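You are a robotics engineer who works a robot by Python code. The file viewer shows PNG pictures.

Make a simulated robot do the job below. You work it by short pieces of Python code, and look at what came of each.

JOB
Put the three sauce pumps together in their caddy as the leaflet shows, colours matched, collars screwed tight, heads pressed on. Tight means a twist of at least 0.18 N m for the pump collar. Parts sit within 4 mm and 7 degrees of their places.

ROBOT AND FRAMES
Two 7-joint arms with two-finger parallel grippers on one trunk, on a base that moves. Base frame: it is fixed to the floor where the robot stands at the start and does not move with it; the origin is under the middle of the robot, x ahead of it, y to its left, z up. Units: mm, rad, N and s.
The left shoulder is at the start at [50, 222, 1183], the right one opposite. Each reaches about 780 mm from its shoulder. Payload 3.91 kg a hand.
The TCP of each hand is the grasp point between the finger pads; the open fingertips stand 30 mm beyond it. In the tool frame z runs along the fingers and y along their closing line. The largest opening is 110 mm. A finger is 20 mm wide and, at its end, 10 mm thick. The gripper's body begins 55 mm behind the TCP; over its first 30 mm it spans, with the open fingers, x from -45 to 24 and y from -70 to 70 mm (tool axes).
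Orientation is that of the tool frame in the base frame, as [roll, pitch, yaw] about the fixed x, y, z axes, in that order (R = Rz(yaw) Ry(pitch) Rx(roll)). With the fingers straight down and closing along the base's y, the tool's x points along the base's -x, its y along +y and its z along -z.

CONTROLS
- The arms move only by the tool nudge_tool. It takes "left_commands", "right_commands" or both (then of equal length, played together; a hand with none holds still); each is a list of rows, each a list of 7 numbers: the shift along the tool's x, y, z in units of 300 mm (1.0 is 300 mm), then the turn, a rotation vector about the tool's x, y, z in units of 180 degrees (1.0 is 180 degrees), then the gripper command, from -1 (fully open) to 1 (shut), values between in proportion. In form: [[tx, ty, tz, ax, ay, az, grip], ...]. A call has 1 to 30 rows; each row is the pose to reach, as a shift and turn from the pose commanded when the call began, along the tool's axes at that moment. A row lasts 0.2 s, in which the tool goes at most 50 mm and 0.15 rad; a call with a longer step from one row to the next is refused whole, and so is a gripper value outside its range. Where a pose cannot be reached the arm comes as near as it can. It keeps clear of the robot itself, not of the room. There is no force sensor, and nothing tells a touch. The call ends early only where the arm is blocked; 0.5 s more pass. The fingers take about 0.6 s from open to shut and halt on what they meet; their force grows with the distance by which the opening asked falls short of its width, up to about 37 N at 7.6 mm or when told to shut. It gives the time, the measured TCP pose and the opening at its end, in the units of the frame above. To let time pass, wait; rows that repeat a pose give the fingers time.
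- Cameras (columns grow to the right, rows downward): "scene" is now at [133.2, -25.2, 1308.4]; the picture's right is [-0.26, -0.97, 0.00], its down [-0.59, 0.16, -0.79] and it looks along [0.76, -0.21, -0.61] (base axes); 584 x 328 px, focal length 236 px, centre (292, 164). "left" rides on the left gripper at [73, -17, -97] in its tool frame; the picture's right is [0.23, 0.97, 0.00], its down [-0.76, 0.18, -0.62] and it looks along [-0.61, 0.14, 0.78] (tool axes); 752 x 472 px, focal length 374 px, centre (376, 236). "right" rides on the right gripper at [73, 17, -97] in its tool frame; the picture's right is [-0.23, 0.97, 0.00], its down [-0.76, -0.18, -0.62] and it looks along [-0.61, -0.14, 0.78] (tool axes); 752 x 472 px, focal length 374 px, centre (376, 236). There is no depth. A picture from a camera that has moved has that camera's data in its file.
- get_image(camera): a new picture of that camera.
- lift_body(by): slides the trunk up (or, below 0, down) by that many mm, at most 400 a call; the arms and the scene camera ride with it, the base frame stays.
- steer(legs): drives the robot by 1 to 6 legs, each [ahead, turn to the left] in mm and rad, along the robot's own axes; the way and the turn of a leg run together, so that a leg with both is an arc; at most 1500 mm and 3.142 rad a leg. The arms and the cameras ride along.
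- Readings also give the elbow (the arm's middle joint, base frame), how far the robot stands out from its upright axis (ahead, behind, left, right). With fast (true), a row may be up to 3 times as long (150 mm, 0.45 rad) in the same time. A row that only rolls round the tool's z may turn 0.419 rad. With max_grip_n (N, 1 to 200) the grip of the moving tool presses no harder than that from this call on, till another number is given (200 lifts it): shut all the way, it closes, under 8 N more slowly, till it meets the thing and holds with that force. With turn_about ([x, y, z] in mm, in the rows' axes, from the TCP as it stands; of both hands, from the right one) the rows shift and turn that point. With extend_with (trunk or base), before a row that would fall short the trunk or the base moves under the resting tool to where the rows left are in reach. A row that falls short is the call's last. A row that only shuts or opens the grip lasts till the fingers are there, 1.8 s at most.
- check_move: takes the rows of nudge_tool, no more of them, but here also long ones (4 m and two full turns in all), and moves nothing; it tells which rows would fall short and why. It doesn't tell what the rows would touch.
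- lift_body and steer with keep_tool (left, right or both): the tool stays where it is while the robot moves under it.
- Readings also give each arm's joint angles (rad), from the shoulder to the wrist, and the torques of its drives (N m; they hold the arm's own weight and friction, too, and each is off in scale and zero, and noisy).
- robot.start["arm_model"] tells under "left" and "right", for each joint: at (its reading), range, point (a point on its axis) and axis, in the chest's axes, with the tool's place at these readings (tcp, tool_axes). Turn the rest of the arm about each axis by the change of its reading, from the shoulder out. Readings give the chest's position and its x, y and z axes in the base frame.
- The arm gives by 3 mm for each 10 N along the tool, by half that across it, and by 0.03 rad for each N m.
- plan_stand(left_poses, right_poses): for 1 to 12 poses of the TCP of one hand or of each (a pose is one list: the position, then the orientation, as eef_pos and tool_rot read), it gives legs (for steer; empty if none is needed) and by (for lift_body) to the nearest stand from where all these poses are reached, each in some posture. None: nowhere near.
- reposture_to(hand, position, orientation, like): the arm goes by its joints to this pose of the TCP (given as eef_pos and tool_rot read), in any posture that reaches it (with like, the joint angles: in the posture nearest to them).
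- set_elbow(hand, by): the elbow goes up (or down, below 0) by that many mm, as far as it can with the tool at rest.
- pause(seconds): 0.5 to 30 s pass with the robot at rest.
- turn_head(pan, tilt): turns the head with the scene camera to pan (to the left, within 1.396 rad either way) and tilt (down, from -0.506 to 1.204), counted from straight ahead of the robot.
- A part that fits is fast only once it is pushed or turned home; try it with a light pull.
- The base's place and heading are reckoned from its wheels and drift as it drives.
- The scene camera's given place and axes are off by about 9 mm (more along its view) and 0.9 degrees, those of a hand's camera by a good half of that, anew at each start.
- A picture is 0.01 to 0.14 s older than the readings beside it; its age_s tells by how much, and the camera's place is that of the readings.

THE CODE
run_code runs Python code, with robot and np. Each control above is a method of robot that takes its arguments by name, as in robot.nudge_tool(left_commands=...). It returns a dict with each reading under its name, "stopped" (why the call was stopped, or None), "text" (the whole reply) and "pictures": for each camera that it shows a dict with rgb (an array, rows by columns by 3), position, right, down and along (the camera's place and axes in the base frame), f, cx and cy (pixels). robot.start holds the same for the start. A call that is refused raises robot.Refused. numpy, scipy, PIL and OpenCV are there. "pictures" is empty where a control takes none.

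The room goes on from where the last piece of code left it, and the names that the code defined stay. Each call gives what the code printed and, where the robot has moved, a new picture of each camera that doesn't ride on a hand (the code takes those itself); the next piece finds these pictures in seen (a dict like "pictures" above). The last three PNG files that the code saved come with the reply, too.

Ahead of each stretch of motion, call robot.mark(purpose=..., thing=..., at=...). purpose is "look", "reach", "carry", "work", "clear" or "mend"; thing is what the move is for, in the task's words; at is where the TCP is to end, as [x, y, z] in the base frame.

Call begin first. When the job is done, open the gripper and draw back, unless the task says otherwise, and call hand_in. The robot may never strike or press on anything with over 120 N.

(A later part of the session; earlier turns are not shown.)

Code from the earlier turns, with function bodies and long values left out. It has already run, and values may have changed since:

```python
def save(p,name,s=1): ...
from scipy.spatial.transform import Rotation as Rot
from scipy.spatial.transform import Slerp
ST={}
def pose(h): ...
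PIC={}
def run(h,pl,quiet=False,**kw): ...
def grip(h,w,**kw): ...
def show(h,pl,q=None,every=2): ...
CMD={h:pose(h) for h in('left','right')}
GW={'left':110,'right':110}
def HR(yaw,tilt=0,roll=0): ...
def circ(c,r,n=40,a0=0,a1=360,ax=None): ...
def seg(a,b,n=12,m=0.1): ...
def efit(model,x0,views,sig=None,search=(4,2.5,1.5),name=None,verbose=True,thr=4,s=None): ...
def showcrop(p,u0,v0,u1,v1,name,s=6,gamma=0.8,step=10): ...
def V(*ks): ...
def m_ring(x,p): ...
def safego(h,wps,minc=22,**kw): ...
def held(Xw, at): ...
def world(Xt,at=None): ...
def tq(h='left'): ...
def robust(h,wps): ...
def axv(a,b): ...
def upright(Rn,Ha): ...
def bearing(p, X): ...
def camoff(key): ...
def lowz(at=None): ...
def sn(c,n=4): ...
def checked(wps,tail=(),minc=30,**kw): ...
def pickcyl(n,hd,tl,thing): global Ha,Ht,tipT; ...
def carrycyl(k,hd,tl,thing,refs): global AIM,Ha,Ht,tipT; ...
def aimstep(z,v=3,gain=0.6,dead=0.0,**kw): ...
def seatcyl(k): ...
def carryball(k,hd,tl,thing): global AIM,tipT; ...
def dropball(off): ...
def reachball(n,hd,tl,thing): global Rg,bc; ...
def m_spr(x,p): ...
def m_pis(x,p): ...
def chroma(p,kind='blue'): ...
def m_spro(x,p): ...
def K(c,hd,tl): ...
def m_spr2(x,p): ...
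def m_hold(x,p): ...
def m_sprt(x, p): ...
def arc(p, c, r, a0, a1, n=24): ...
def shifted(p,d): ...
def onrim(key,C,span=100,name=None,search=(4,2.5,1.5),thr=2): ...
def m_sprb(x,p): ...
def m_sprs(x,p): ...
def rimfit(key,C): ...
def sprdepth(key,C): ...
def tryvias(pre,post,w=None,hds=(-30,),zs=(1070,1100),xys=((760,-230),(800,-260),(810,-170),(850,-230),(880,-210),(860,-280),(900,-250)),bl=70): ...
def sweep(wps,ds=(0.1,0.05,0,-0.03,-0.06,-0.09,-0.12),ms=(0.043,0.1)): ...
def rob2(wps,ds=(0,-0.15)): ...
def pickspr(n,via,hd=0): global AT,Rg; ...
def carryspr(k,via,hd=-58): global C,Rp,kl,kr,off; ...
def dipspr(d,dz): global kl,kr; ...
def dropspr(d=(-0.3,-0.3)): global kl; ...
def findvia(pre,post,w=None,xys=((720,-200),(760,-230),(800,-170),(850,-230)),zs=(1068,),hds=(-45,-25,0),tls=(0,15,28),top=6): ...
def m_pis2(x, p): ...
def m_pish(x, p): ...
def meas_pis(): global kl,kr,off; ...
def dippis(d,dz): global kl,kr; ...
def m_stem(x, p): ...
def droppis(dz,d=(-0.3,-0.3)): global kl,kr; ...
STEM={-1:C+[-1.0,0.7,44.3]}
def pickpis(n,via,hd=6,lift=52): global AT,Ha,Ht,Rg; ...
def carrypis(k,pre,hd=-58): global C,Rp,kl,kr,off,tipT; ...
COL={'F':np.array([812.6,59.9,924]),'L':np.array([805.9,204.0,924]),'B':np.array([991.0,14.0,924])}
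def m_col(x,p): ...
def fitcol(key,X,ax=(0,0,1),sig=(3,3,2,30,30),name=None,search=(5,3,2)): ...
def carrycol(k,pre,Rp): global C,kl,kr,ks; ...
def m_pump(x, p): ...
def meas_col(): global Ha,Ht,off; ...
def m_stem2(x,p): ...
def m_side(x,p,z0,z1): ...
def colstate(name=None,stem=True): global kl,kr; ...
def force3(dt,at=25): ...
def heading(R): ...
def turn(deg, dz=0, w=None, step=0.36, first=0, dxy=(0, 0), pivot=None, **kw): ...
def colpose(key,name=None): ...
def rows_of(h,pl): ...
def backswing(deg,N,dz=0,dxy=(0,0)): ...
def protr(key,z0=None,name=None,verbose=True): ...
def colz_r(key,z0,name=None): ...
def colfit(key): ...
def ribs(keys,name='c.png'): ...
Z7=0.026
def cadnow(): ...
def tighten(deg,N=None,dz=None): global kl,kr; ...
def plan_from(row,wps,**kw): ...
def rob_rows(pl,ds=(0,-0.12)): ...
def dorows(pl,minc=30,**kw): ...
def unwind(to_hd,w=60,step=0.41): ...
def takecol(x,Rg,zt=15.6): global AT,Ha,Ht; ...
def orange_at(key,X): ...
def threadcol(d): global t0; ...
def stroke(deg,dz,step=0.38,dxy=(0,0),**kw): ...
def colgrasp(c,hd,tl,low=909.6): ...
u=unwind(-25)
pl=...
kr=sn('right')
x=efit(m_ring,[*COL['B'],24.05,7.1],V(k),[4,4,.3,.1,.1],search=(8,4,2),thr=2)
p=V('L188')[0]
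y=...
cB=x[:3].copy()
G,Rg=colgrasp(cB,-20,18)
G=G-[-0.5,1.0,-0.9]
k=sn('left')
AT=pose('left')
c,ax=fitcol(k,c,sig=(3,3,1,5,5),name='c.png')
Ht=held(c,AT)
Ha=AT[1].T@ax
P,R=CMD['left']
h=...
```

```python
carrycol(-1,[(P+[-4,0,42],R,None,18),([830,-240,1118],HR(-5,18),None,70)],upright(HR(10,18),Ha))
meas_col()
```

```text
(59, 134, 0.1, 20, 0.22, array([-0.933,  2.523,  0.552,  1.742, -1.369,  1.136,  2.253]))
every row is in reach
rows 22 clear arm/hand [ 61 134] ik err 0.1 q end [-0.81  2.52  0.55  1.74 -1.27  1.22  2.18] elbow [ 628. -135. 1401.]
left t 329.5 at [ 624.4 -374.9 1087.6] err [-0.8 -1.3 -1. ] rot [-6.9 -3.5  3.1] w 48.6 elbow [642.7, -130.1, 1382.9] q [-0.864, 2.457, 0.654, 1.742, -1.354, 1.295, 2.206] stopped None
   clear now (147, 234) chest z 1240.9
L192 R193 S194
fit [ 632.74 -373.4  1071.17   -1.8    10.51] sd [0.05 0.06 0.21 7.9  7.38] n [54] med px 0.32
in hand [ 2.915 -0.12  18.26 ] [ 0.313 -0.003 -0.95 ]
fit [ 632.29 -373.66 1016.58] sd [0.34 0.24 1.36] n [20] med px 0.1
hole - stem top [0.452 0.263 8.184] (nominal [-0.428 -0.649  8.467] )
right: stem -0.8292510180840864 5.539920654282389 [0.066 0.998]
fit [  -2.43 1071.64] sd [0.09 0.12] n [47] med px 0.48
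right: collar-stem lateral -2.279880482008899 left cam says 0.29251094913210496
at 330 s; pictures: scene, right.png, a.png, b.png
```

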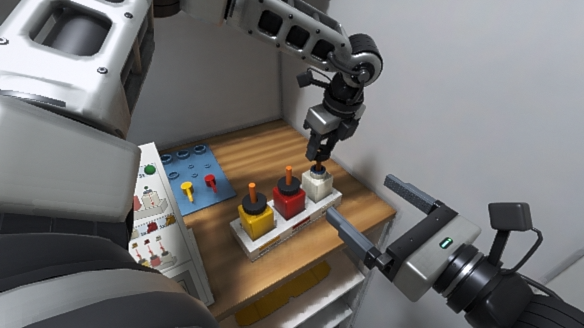

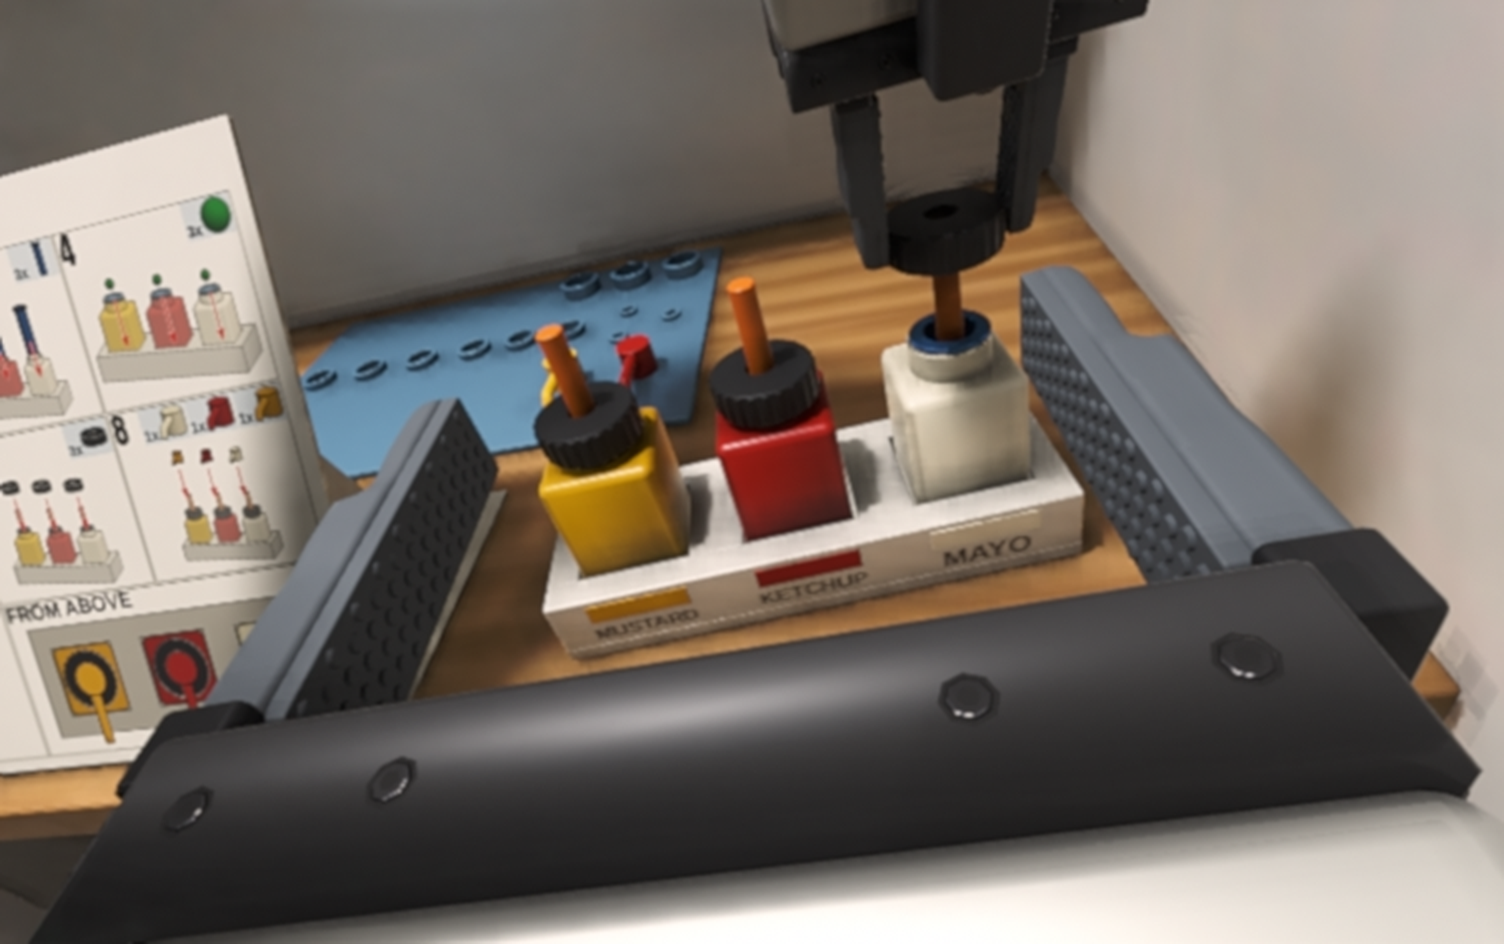

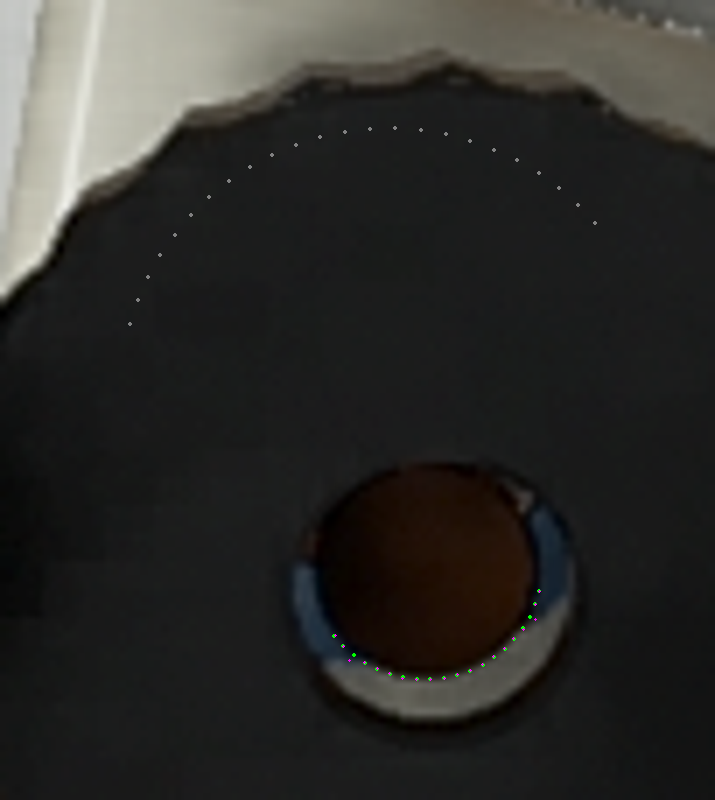

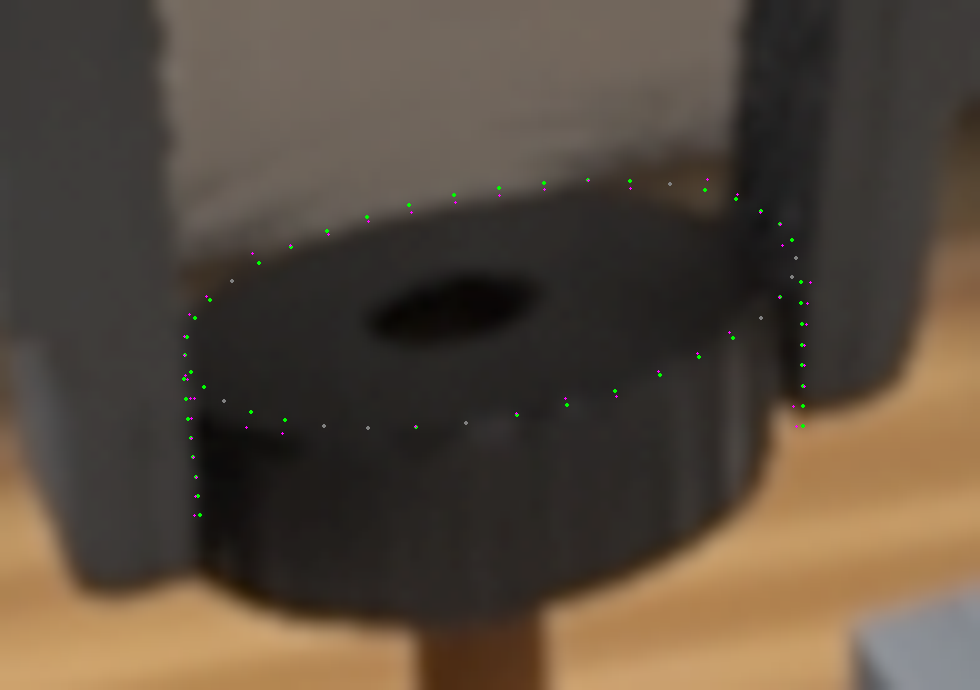

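```python
P,R=CMD['left']; d=np.array([-0.6,-0.8,0]); w=GW['left']; print(P)
run('left',[(P+d+[0,0,-z],R,w) for z in (2,5,8,12,18,24)])
k=sn('left'); o=orange_at(k,world(Ht)+[0,0,13]); print('stem through',o); showcrop(PIC[k],280,100,450,300,'c.png',s=4,gamma=0.6); assert o>0.15
t0=tq(); P,R=CMD['left']; z0=P[2]
run('left',[(np.r_[P[:2],z],R,w) for z in (z0-4,z0-9,1052,1049,1047,1045.3,1044.2)])
kl,kr=sn('left'),sn('right'); showcrop(PIC[kl],280,100,450,300,'a.png',s=4,gamma=0.6); print('force',force3(tq()-t0)); print('collar z',colz_r(kr,1028.3,name='b.png'))
```

```text
[ 625.18  -373.595 1088.645]
left t 331.2 at [ 625.4 -374.7 1063.7] err [ 0.8 -0.3 -0.9] rot [-5.4 -6.3 -0.6] w 48.6 elbow [640.6, -138.7, 1375.4] q [-0.909, 2.47, 0.637, 1.745, -1.384, 1.243, 2.238] stopped None
stem through 0.44747557003257327
left t 332.9 at [ 625.3 -375.  1044.6] err [ 0.7 -0.6  0.4] rot [ 0.4 -6.3  3.3] w 48.6 elbow [642.5, -147.0, 1370.4] q [-0.949, 2.484, 0.621, 1.737, -1.401, 1.206, 2.255] stopped None
force (array([-0. ,  2.3,  4.6]), array([-0.44,  0.79,  0.1 , -0.1 , -0.02,  0.04,  0.05]))
collar z [   0.44 1027.94]
at 333 s; pictures: scene, c.png, a.png, b.png
```

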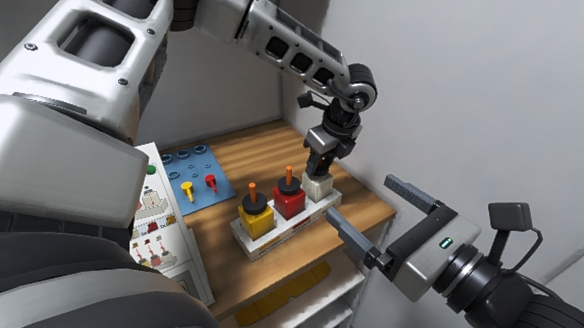

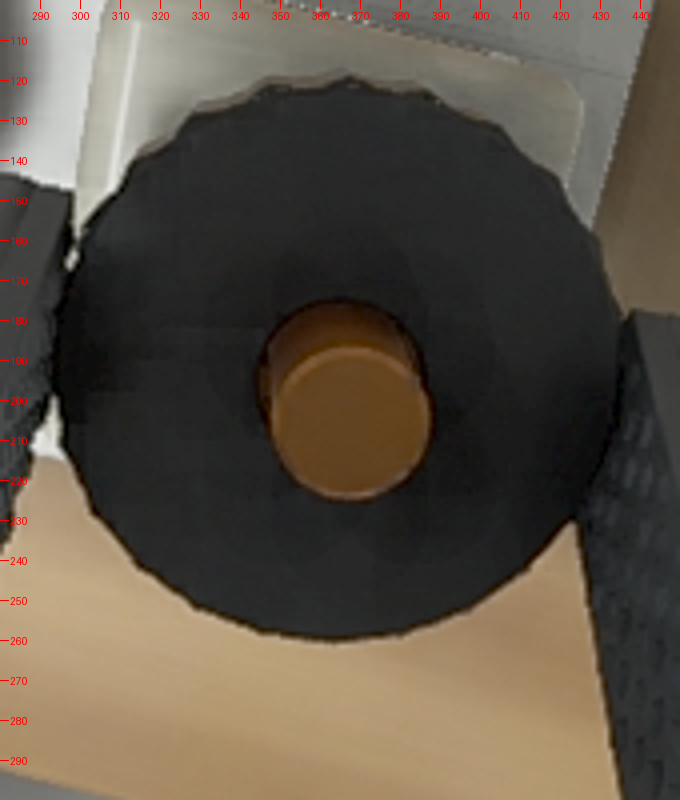

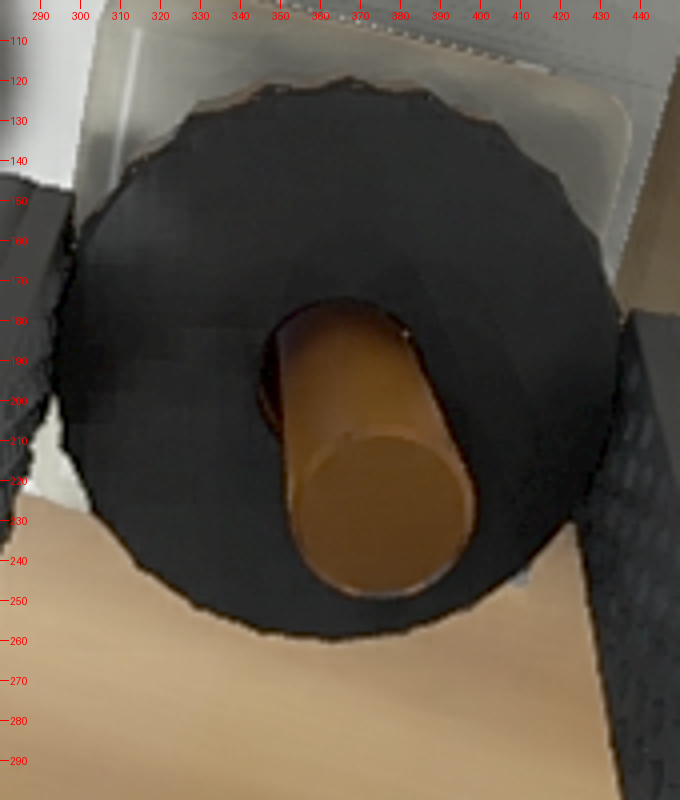

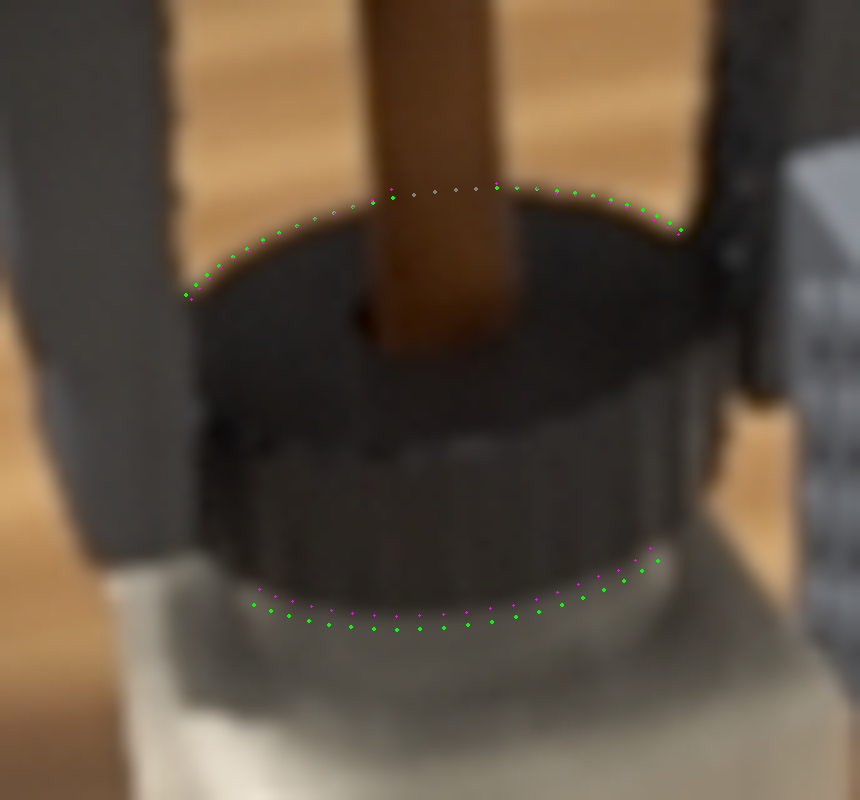

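```python
P,R=CMD['left']; cc=world(Ht,(P,R)); print('collar (commanded frame)',cc)
Rn=HR(20); Pn=np.r_[cc[:2]+[0,-0.3],1044.2]
robot.mark(purpose='work',thing='pump collar',at=[*Pn[:2],1035.])
hc0=R.T@(cc-P); hc1=Rn.T@(np.r_[Pn[:2],cc[2]]-Pn); sl=Slerp([0,1],Rot.from_matrix([R,Rn]))
rows=[(P+[0,0,0.6],R,60)]
for t in (0.2,0.55,0.85,1.0):
    Rt=sl(t).as_matrix(); rows.append((cc+[0,-0.3*t,0]-Rt@(hc0*(1-t)+hc1*t),Rt,60 if t<1 else 56))
dorows(rows)
Ht=np.array([0.3,0.1,15.7]); Ha=np.array([0,0,-1.])
kl,kr=sn('left'),sn('right'); c=colfit(kl); print('collar in tool',held(c,pose('left')),'z',colz_r(kr,1028)); showcrop(PIC[kl],270,90,460,330,'a.png',s=4,gamma=0.6)
```

```text
collar (commanded frame) [ 632.872 -372.809 1027.748]
5 [([114, 227], np.float64(0.1), [-0.99, 2.3, 0.7, 1.64, -1.19, 1.16, 2.14]), ([106, 227], np.float64(0.1), [-1.04, 2.27, 0.77, 1.64, -1.24, 1.2, 2.15])]
every row is in reach
left t 334.4 at [ 634.  -373.2 1043.7] err [ 1.1 -0.1 -0.5] rot [ 2.2 -7.7  5.9] w 56.3 elbow [672.5, -107.9, 1340.8] q [-1.0, 2.292, 0.714, 1.642, -1.21, 1.166, 2.15] stopped None
   clear now (112, 227)
collar in tool [ 0.178 -1.344 14.621] z [   0.58 1027.51]
at 334 s; pictures: scene, a.png
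```

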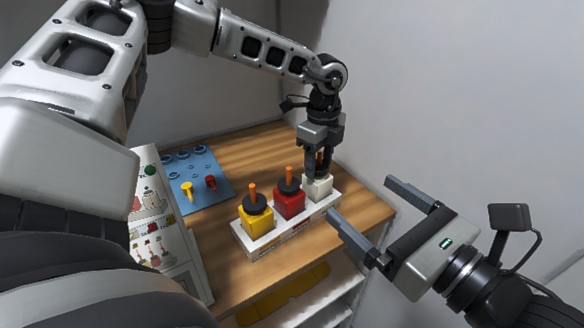

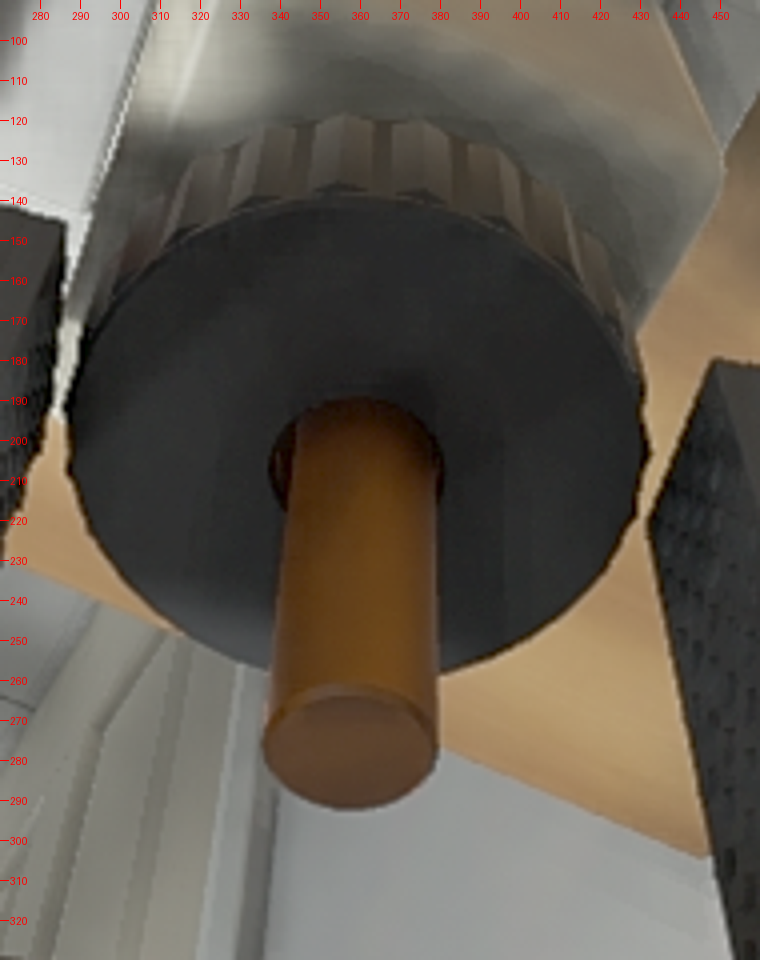

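```python
P,R=CMD['left']; P1=P+[-0.35,0.85,0]
show('left',turn(255,dz=-2.4,step=0.38),every=3)
run('left',[(P1,R,54),(P1,R,0),(P1+[0,0,-1.8],R,0)],max_grip_n=12); print('force',force3(tq()-t0))
stroke(255,-2.4)
h=colstate('a.png'); print('force',force3(tq()-t0),'twist',Z7-tq()[6],'caddy',cadnow()); print(colz_r(kr,1025.3,name='b.png'))
```

```text
0 [ 633. -373. 1044.] 0.1 110 229 [ 675. -107. 1338.] [-1.01  2.28  0.74  1.64 -1.22  1.18  1.96]
3 [ 633. -373. 1044.] 0.1 98 226 [ 681. -103. 1324.] [-1.07  2.24  0.83  1.64 -1.28  1.23  0.87]
6 [ 633. -373. 1043.] 0.1 92 229 [ 684. -102. 1317.] [-1.11  2.23  0.89  1.64 -1.3   1.26 -0.24]
9 [ 633. -373. 1042.] 0.1 92 230 [ 684. -102. 1317.] [-1.11  2.23  0.88  1.64 -1.3   1.25 -1.35]
12 [ 633. -373. 1042.] 0.1 92 224 [ 684. -102. 1317.] [-1.11  2.23  0.88  1.64 -1.3   1.25 -2.28]
left t 336.0 at [ 632.7 -373.4 1043.5] err [ 0.2 -1.1  1.1] rot [ 1.5 -5.8  5.9] w 48.1 elbow [671.1, -106.2, 1339.0] q [-0.997, 2.288, 0.712, 1.649, -1.211, 1.164, 2.152] stopped None
force (array([1.5, 1.9, 3.3]), array([-0.49,  0.94,  0.24,  0.03, -0.06,  0.05,  0.03]))
rows 13 clear arm/hand [ 92 217] ik err 0.0 q end [-1.11  2.23  0.88  1.65 -1.31  1.24 -2.27] elbow [ 683. -102. 1317.]
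left t 339.0 at [ 632.5 -372.  1039.8] err [-0.   0.3 -0.2] rot [-4.2 -1.  -0.7] w 48.1 elbow [674.6, -107.8, 1339.5] q [-0.998, 2.286, 0.707, 1.651, -1.211, 1.154, -2.307] stopped None
L200 R201 cmd z 1040.0 err [-0.   0.3 -0.2] roll err 1 stem top in tool [ -1.32  -0.18 -20.89] tq [10.03  3.06  4.74 -1.87 -0.11  0.02 -0.05]
force (array([1.6, 0.3, 1.9]), array([-0.79,  0.31,  0.5 ,  0.09, -0.08,  0.05, -0.02])) twist 0.076 caddy [0.86 0.48 0.   0.05]
[  -0.19 1026.3 ]
at 339 s; pictures: scene, a.png, b.png
```

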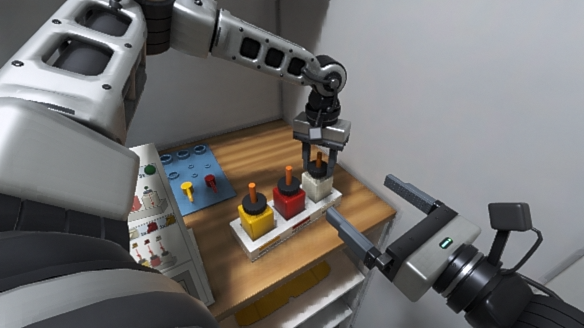

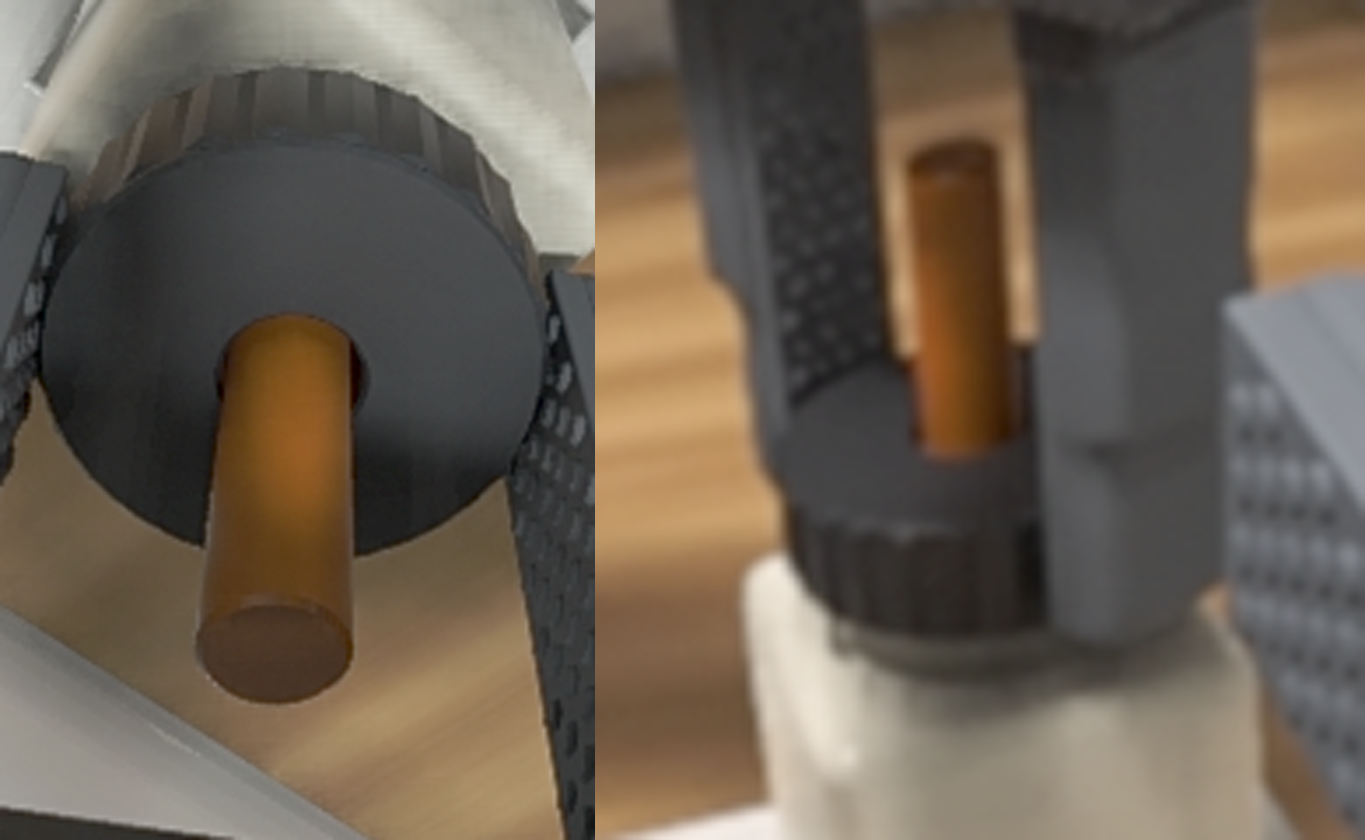

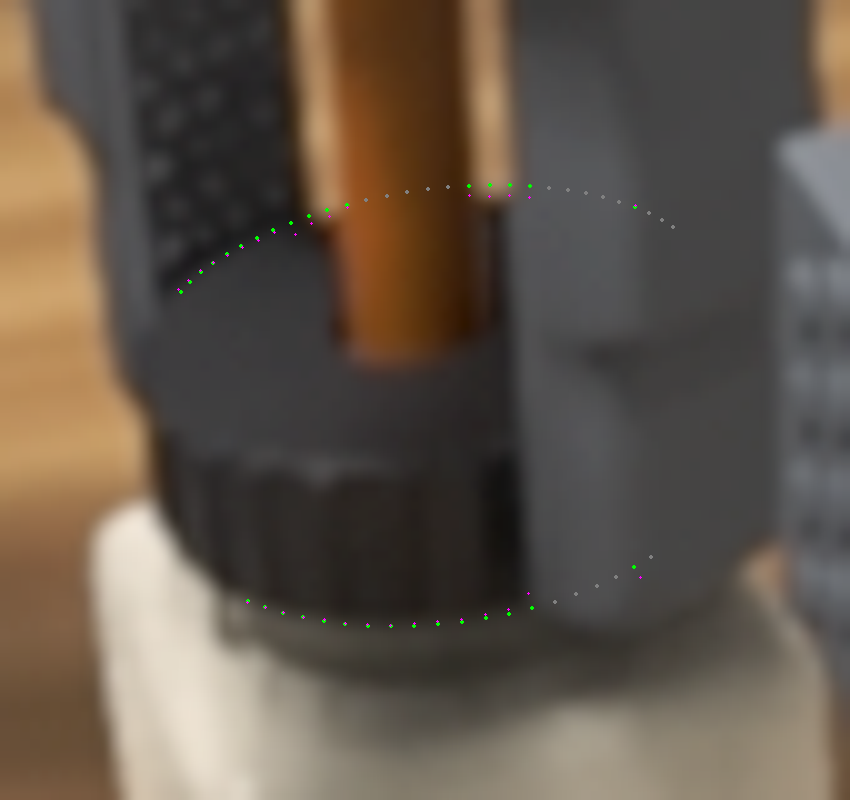

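```python
backswing(255,8,dz=1.0)
h=colstate('a.png'); z1=colz_r(kr,1025.5); print('collar z',z1,'w',ST['left_grip_width']); assert 1023.5<z1[1]<1026.8
stroke(255,-2.8); print('twist',Z7-tq()[6]); assert Z7-tq()[6]<0.14
backswing(255,3.5,dz=0.3)
h=colstate('a.png'); k0=kl; z2=colz_r(kr,1022.5); print('collar z',z2,'w',ST['left_grip_width'],'caddy',cadnow())
stroke(250,-2.4)
h=colstate('a.png'); print('force',force3(tq()-t0),'twist',Z7-tq()[6],'caddy',cadnow()); print(colz_r(kr,1020,name='b.png')); ribs([k0,kl])
```

```text
rows 13 clear arm/hand [111 218] ik err 0.1 q end [-0.82  2.52  0.32  1.65 -0.87  0.92  1.98] elbow [ 631. -135. 1395.]
left t 342.9 at [ 632.6 -372.2 1039.9] err [ 0.1  0.1 -1.1] rot [-0.4 -6.5  4.9] w 48.1 elbow [649.2, -124.3, 1374.5] q [-0.867, 2.433, 0.452, 1.649, -1.014, 1.004, 2.065] stopped None
L202 R203 cmd z 1041.0 err [ 0.1  0.1 -1.1] roll err -5 stem top in tool [ -0.94   0.89 -21.04] tq [12.03  3.21  4.07 -2.6  -0.14 -0.11 -0.02]
collar z [   0.15 1025.4 ] w 48.1
rows 13 clear arm/hand [ 90 217] ik err 0.1 q end [-1.11  2.22  0.88  1.65 -1.31  1.25 -2.27] elbow [ 684. -102. 1315.]
left t 346.1 at [ 633.4 -371.6 1038.6] err [0.9 0.7 0.4] rot [-4.2 -1.  -0.7] w 48.1 elbow [674.1, -108.7, 1341.7] q [-0.998, 2.293, 0.693, 1.649, -1.206, 1.141, -2.307] stopped None
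twist 0.066
rows 13 clear arm/hand [112 218] ik err 0.1 q end [-0.83  2.52  0.33  1.65 -0.88  0.91  1.99] elbow [ 633. -136. 1394.]
left t 350.5 at [ 633.3 -371.8 1039.1] err [0.8 0.5 0.6] rot [-0.7 -5.6  2.9] w 48.4 elbow [656.1, -122.3, 1368.3] q [-0.894, 2.405, 0.494, 1.649, -1.056, 1.025, 2.082] stopped None
L204 R205 cmd z 1038.5 err [0.8 0.5 0.6] roll err -3 stem top in tool [ -0.39   0.79 -23.34] tq [11.75  3.61  4.25 -2.49 -0.14 -0.08  0.02]
collar z [   0.48 1022.1 ] w 48.4 caddy [0.86 0.28 0.   0.03]
rows 13 clear arm/hand [ 92 217] ik err 0.1 q end [-1.11  2.23  0.87  1.65 -1.31  1.23 -2.19] elbow [ 684. -103. 1317.]
left t 354.0 at [ 632.1 -372.2 1035.4] err [-0.4  0.1 -0.7] rot [-2.8 -4.4  6.1] w 48.9 elbow [677.3, -109.0, 1336.5] q [-1.018, 2.288, 0.712, 1.648, -1.223, 1.148, -2.206] stopped None
L206 R207 cmd z 1036.1 err [-0.4  0.1 -0.7] roll err -6 stem top in tool [  0.04  -0.09 -25.3 ] tq [ 9.71  3.89  4.47 -1.87  0.   -0.05 -0.02]
force (array([2.1, 0.6, 2.9]), array([-0.71,  1.04,  0.32, -0.12, -0.05,  0.07,  0.01])) twist 0.046 caddy [1.06 0.98 0.   0.08]
[   1.63 1019.6 ]
L204 collar in tool [ 0.74 -0.01 14.92]
L206 collar in tool [ 0.72  0.21 16.61]
at 354 s; pictures: scene, a.png, b.png, c.png
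```

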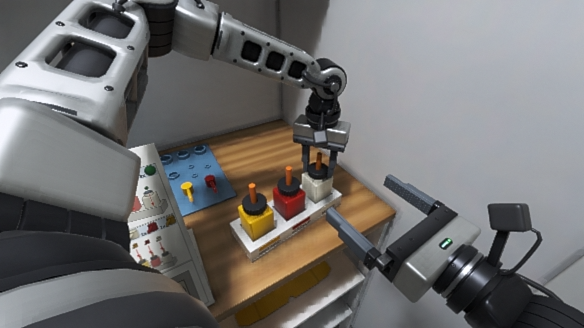

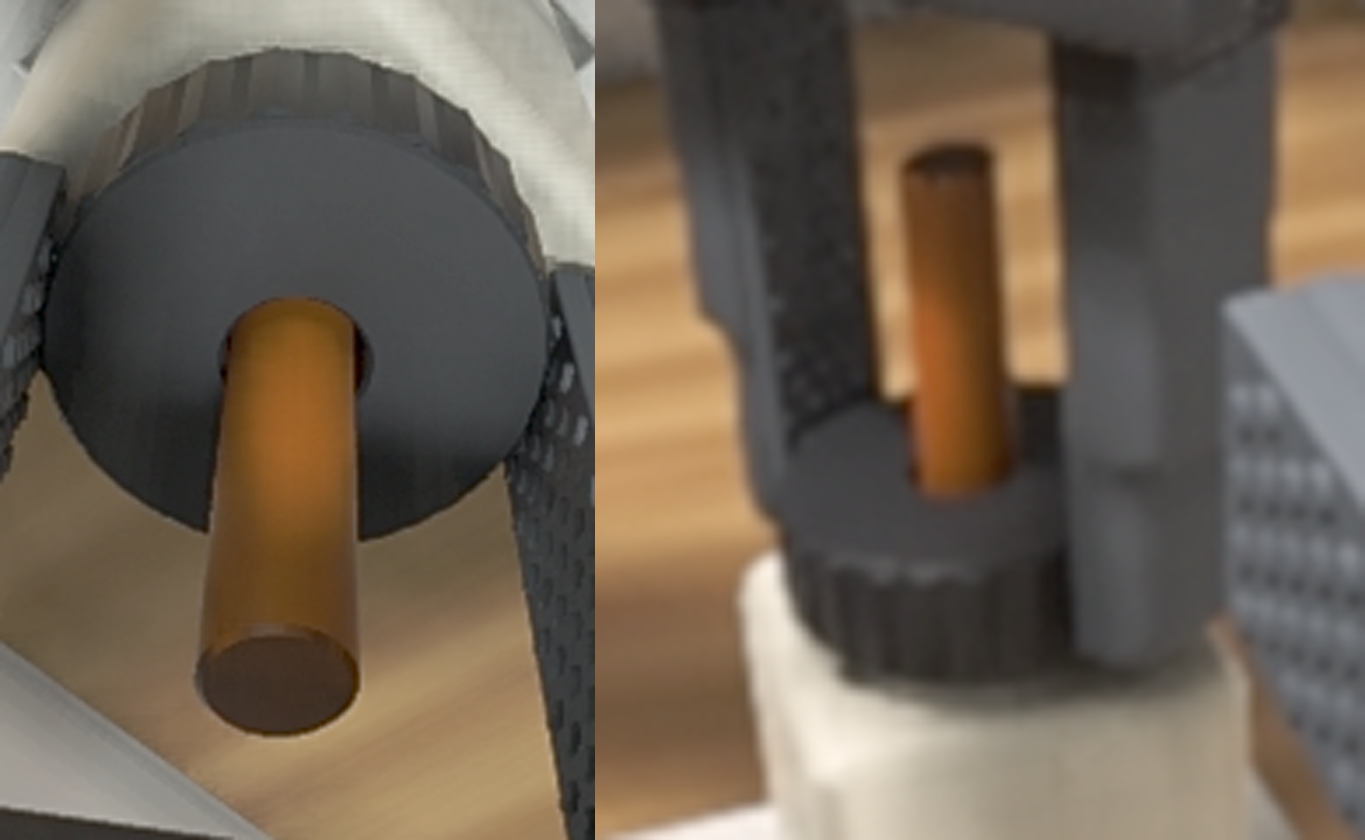

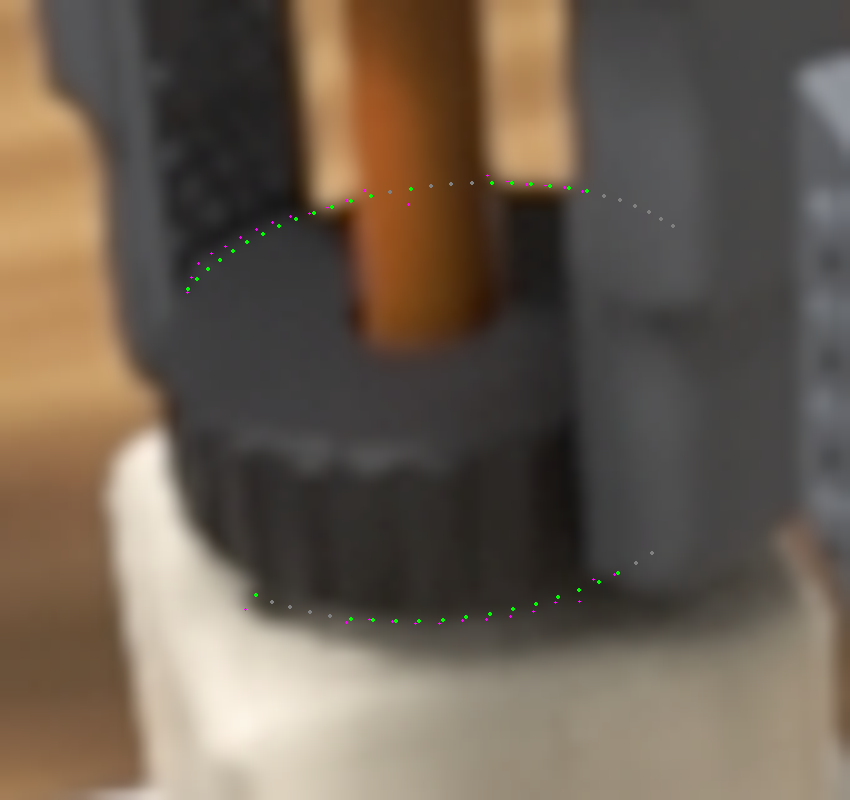

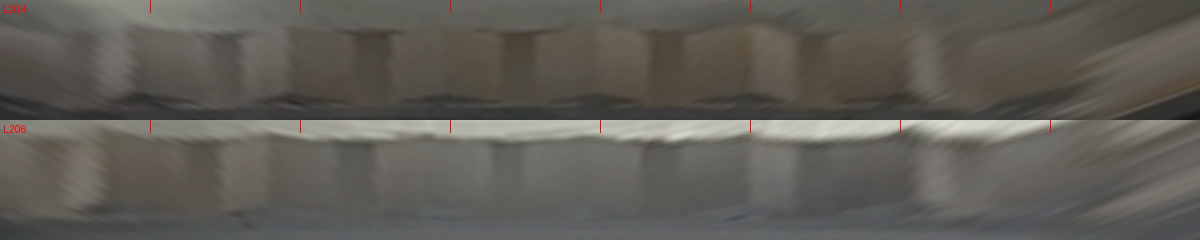

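```python
tighten(14,N=10); save(PIC[kr],'right.png',1.5); print(colz_r(kr,1020))
```

```text
left t 355.6 at [ 632.2 -374.3 1034. ] err [-0.3 -2.  -2. ] rot [-2.4 -4.1 10.4] w 48.4 elbow [675.6, -107.4, 1333.9] q [-1.028, 2.281, 0.73, 1.648, -1.234, 1.155, -2.443] stopped None
twist 0.23 roll err -10 mrad heading 117 caddy [0.97 0.68 0.   0.  ] w 48.4
L206 collar in tool [ 0.72  0.21 16.61]
L208 collar in tool [ 0.84  0.23 15.76]
[   1.37 1019.65]
at 356 s; pictures: scene, c.png, right.png
```

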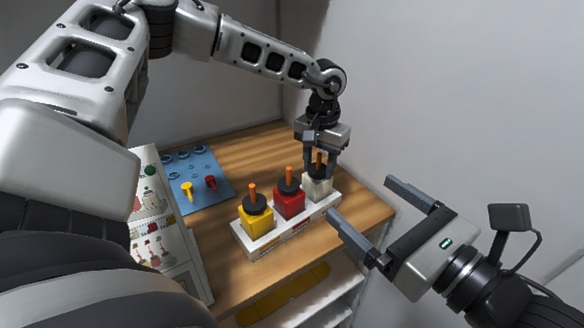

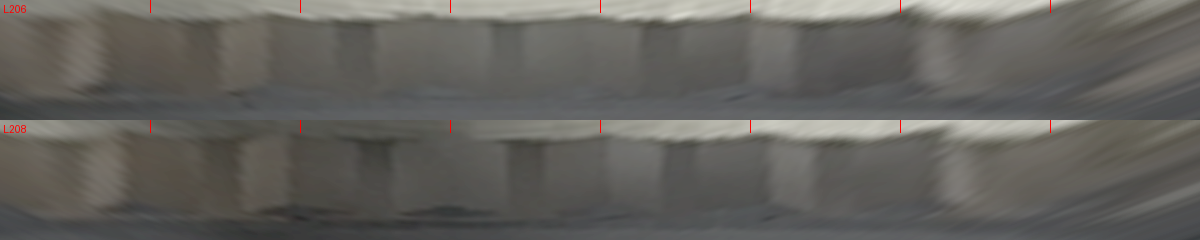

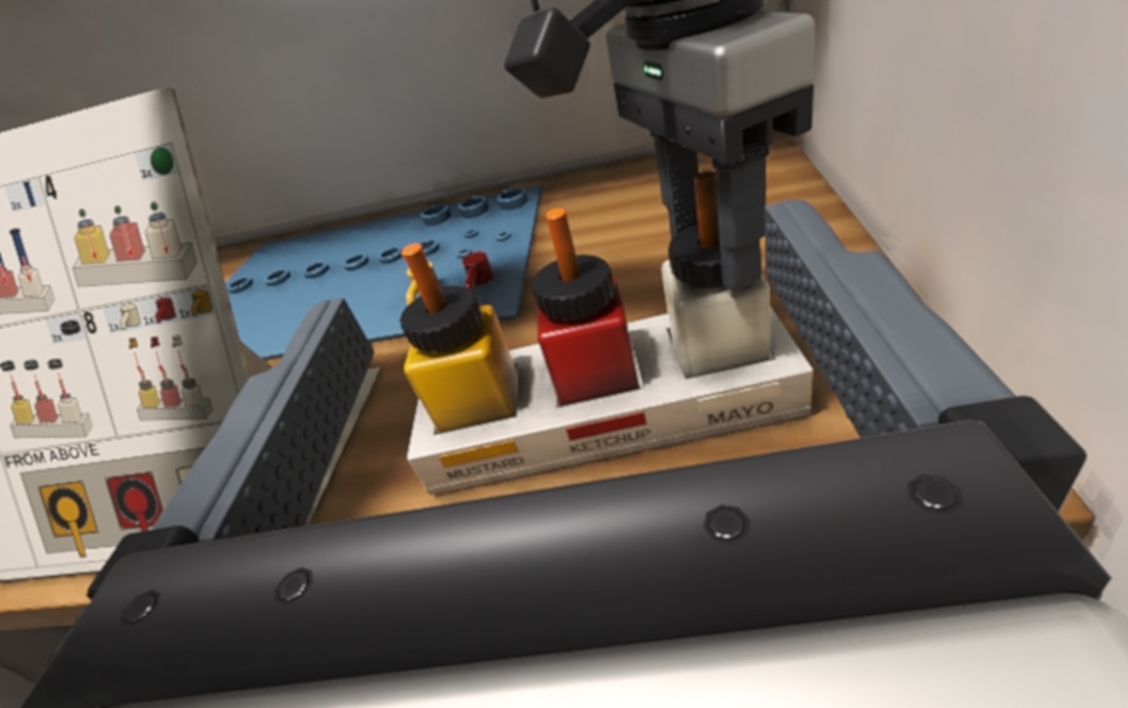

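```python
tighten(10,N=14); print(colz_r(kr,1020))
```

```text
left t 357.3 at [ 632.1 -374.1 1033.8] err [-0.4 -1.8 -2.2] rot [-2.4  1.  13.9] w 47.3 elbow [675.8, -108.2, 1331.7] q [-1.035, 2.276, 0.74, 1.648, -1.237, 1.161, -2.615] stopped None
twist 0.47 roll err -14 mrad heading 107 caddy [0.86 0.37 0.   0.03] w 47.3
L208 collar in tool [ 0.84  0.23 15.76]
L210 collar in tool [ 1.01  0.15 15.37]
[   0.71 1019.9 ]
at 357 s; pictures: scene, c.png
```

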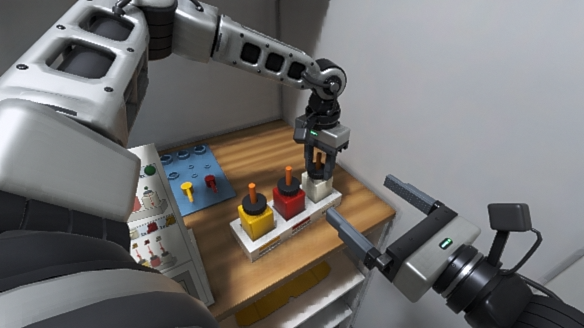

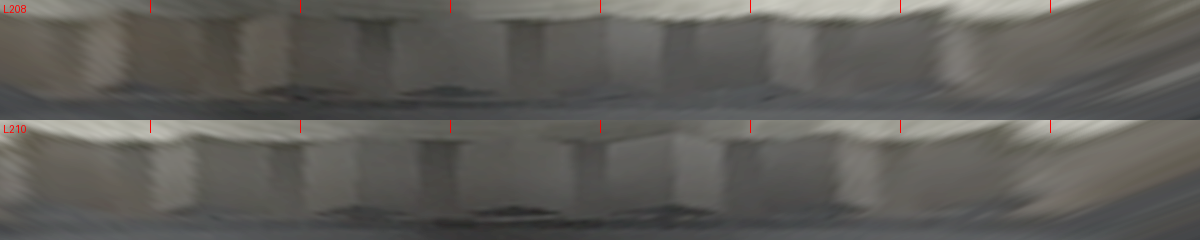

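```python
def m_head(x,p):   # top centre, radius, spout direction (deg), spout axis depth under the top, spout radius
    c=np.array(x[:3]); d=np.array([np.cos(np.radians(x[4])),np.sin(np.radians(x[4])),0]); a=c-[0,0,x[5]]
    A,B=a+22*d,a+44*d; out=[circ(c,x[3],36)]
    n=np.cross(d,(A+B)/2-p['position']); n/=np.linalg.norm(n)
    return out+[seg(A+s*x[6]*n,B+s*x[6]*n,14,0.0) for s in (1,-1)]
HEAD={}
for n,x0,keys in (('red',[828.6,-145.8,933.2,13.6,182,7,4],('L78','L109','L119','L154')),('yellow',[826.5,-83.8,933.4,13.6,182,7,4],('L81','L109','L168','L154')),('white',[762,174,933.3,13.6,98,7,4],('L109','L140','L142'))):
    for k in keys: efit(m_head,x0,V(k),[3,3,.1,.2,8,1,.3],search=(6,3,2),thr=2)
    print(n); HEAD[n]=efit(m_head,x0,V(*keys),[3,3,1,.3,8,3,1],search=(6,3,2),thr=2,name=n+'.png')
```

```text
fit [ 828.23 -145.73  933.2    13.47  182.62    7.16    4.24] sd [0.08 0.07 0.1  0.05 0.18 0.97 0.06] n [64] med px 0.12
fit [ 829.53 -144.49  933.2    13.77  182.85    5.6     4.15] sd [0.14 0.18 0.1  0.07 0.75 0.32 0.05] n [63] med px 0.07
fit [ 829.05 -145.88  933.2    13.8   182.42    7.26    2.75] sd [0.15 0.23 0.1  0.08 1.08 0.35 0.06] n [60] med px 0.12
fit [ 830.2  -145.06  933.21   13.86  181.57    6.29    4.29] sd [0.14 0.1  0.1  0.05 0.56 0.59 0.07] n [64] med px 0.11
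red
fit [ 829.62 -145.19  933.54   13.84  182.94    5.76    4.24] sd [0.07 0.07 0.05 0.05 0.15 0.09 0.04] n [56, 63, 58, 64] med px 0.39
fit [828.49 -83.05 933.4   13.77 182.9    6.54   4.12] sd [0.14 0.1  0.1  0.07 0.29 0.84 0.06] n [56] med px 0.07
fit [826.68 -82.71 933.4   13.86 182.9    5.5    4.34] sd [0.13 0.15 0.1  0.07 0.68 0.37 0.06] n [62] med px 0.1
fit [825.98 -84.32 933.41  14.03 182.38   6.66   3.35] sd [0.08 0.14 0.1  0.05 0.41 0.21 0.03] n [59] med px 0.09
fit [827.4  -82.89 933.41  13.81 180.44   6.43   4.4 ] sd [0.17 0.18 0.1  0.08 1.57 0.84 0.13] n [38] med px 0.2
yellow
fit [826.79 -83.1  933.54  13.59 182.38   4.87   4.03] sd [0.07 0.08 0.07 0.05 0.16 0.1  0.04] n [49, 64, 48, 42] med px 0.46
fit [758.74 175.49 933.31  13.64  94.01   5.85   4.47] sd [0.21 0.23 0.1  0.16 0.67 0.35 0.05] n [46] med px 0.1
fit [760.04 175.84 933.31  13.94  94.09   3.94   3.28] sd [0.11 0.07 0.1  0.04 0.41 0.27 0.04] n [64] med px 0.09
fit [761.16 175.84 933.31  13.75  93.56   5.14   4.32] sd [0.14 0.08 0.1  0.05 0.4  0.22 0.03] n [53] med px 0.09
white
fit [757.53 174.5  930.48  14.32  94.07   5.73   4.48] sd [0.19 0.09 0.18 0.04 0.27 0.16 0.03] n [42, 64, 53] med px 0.25
at 357 s; pictures: red.png, yellow.png, white.png
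```

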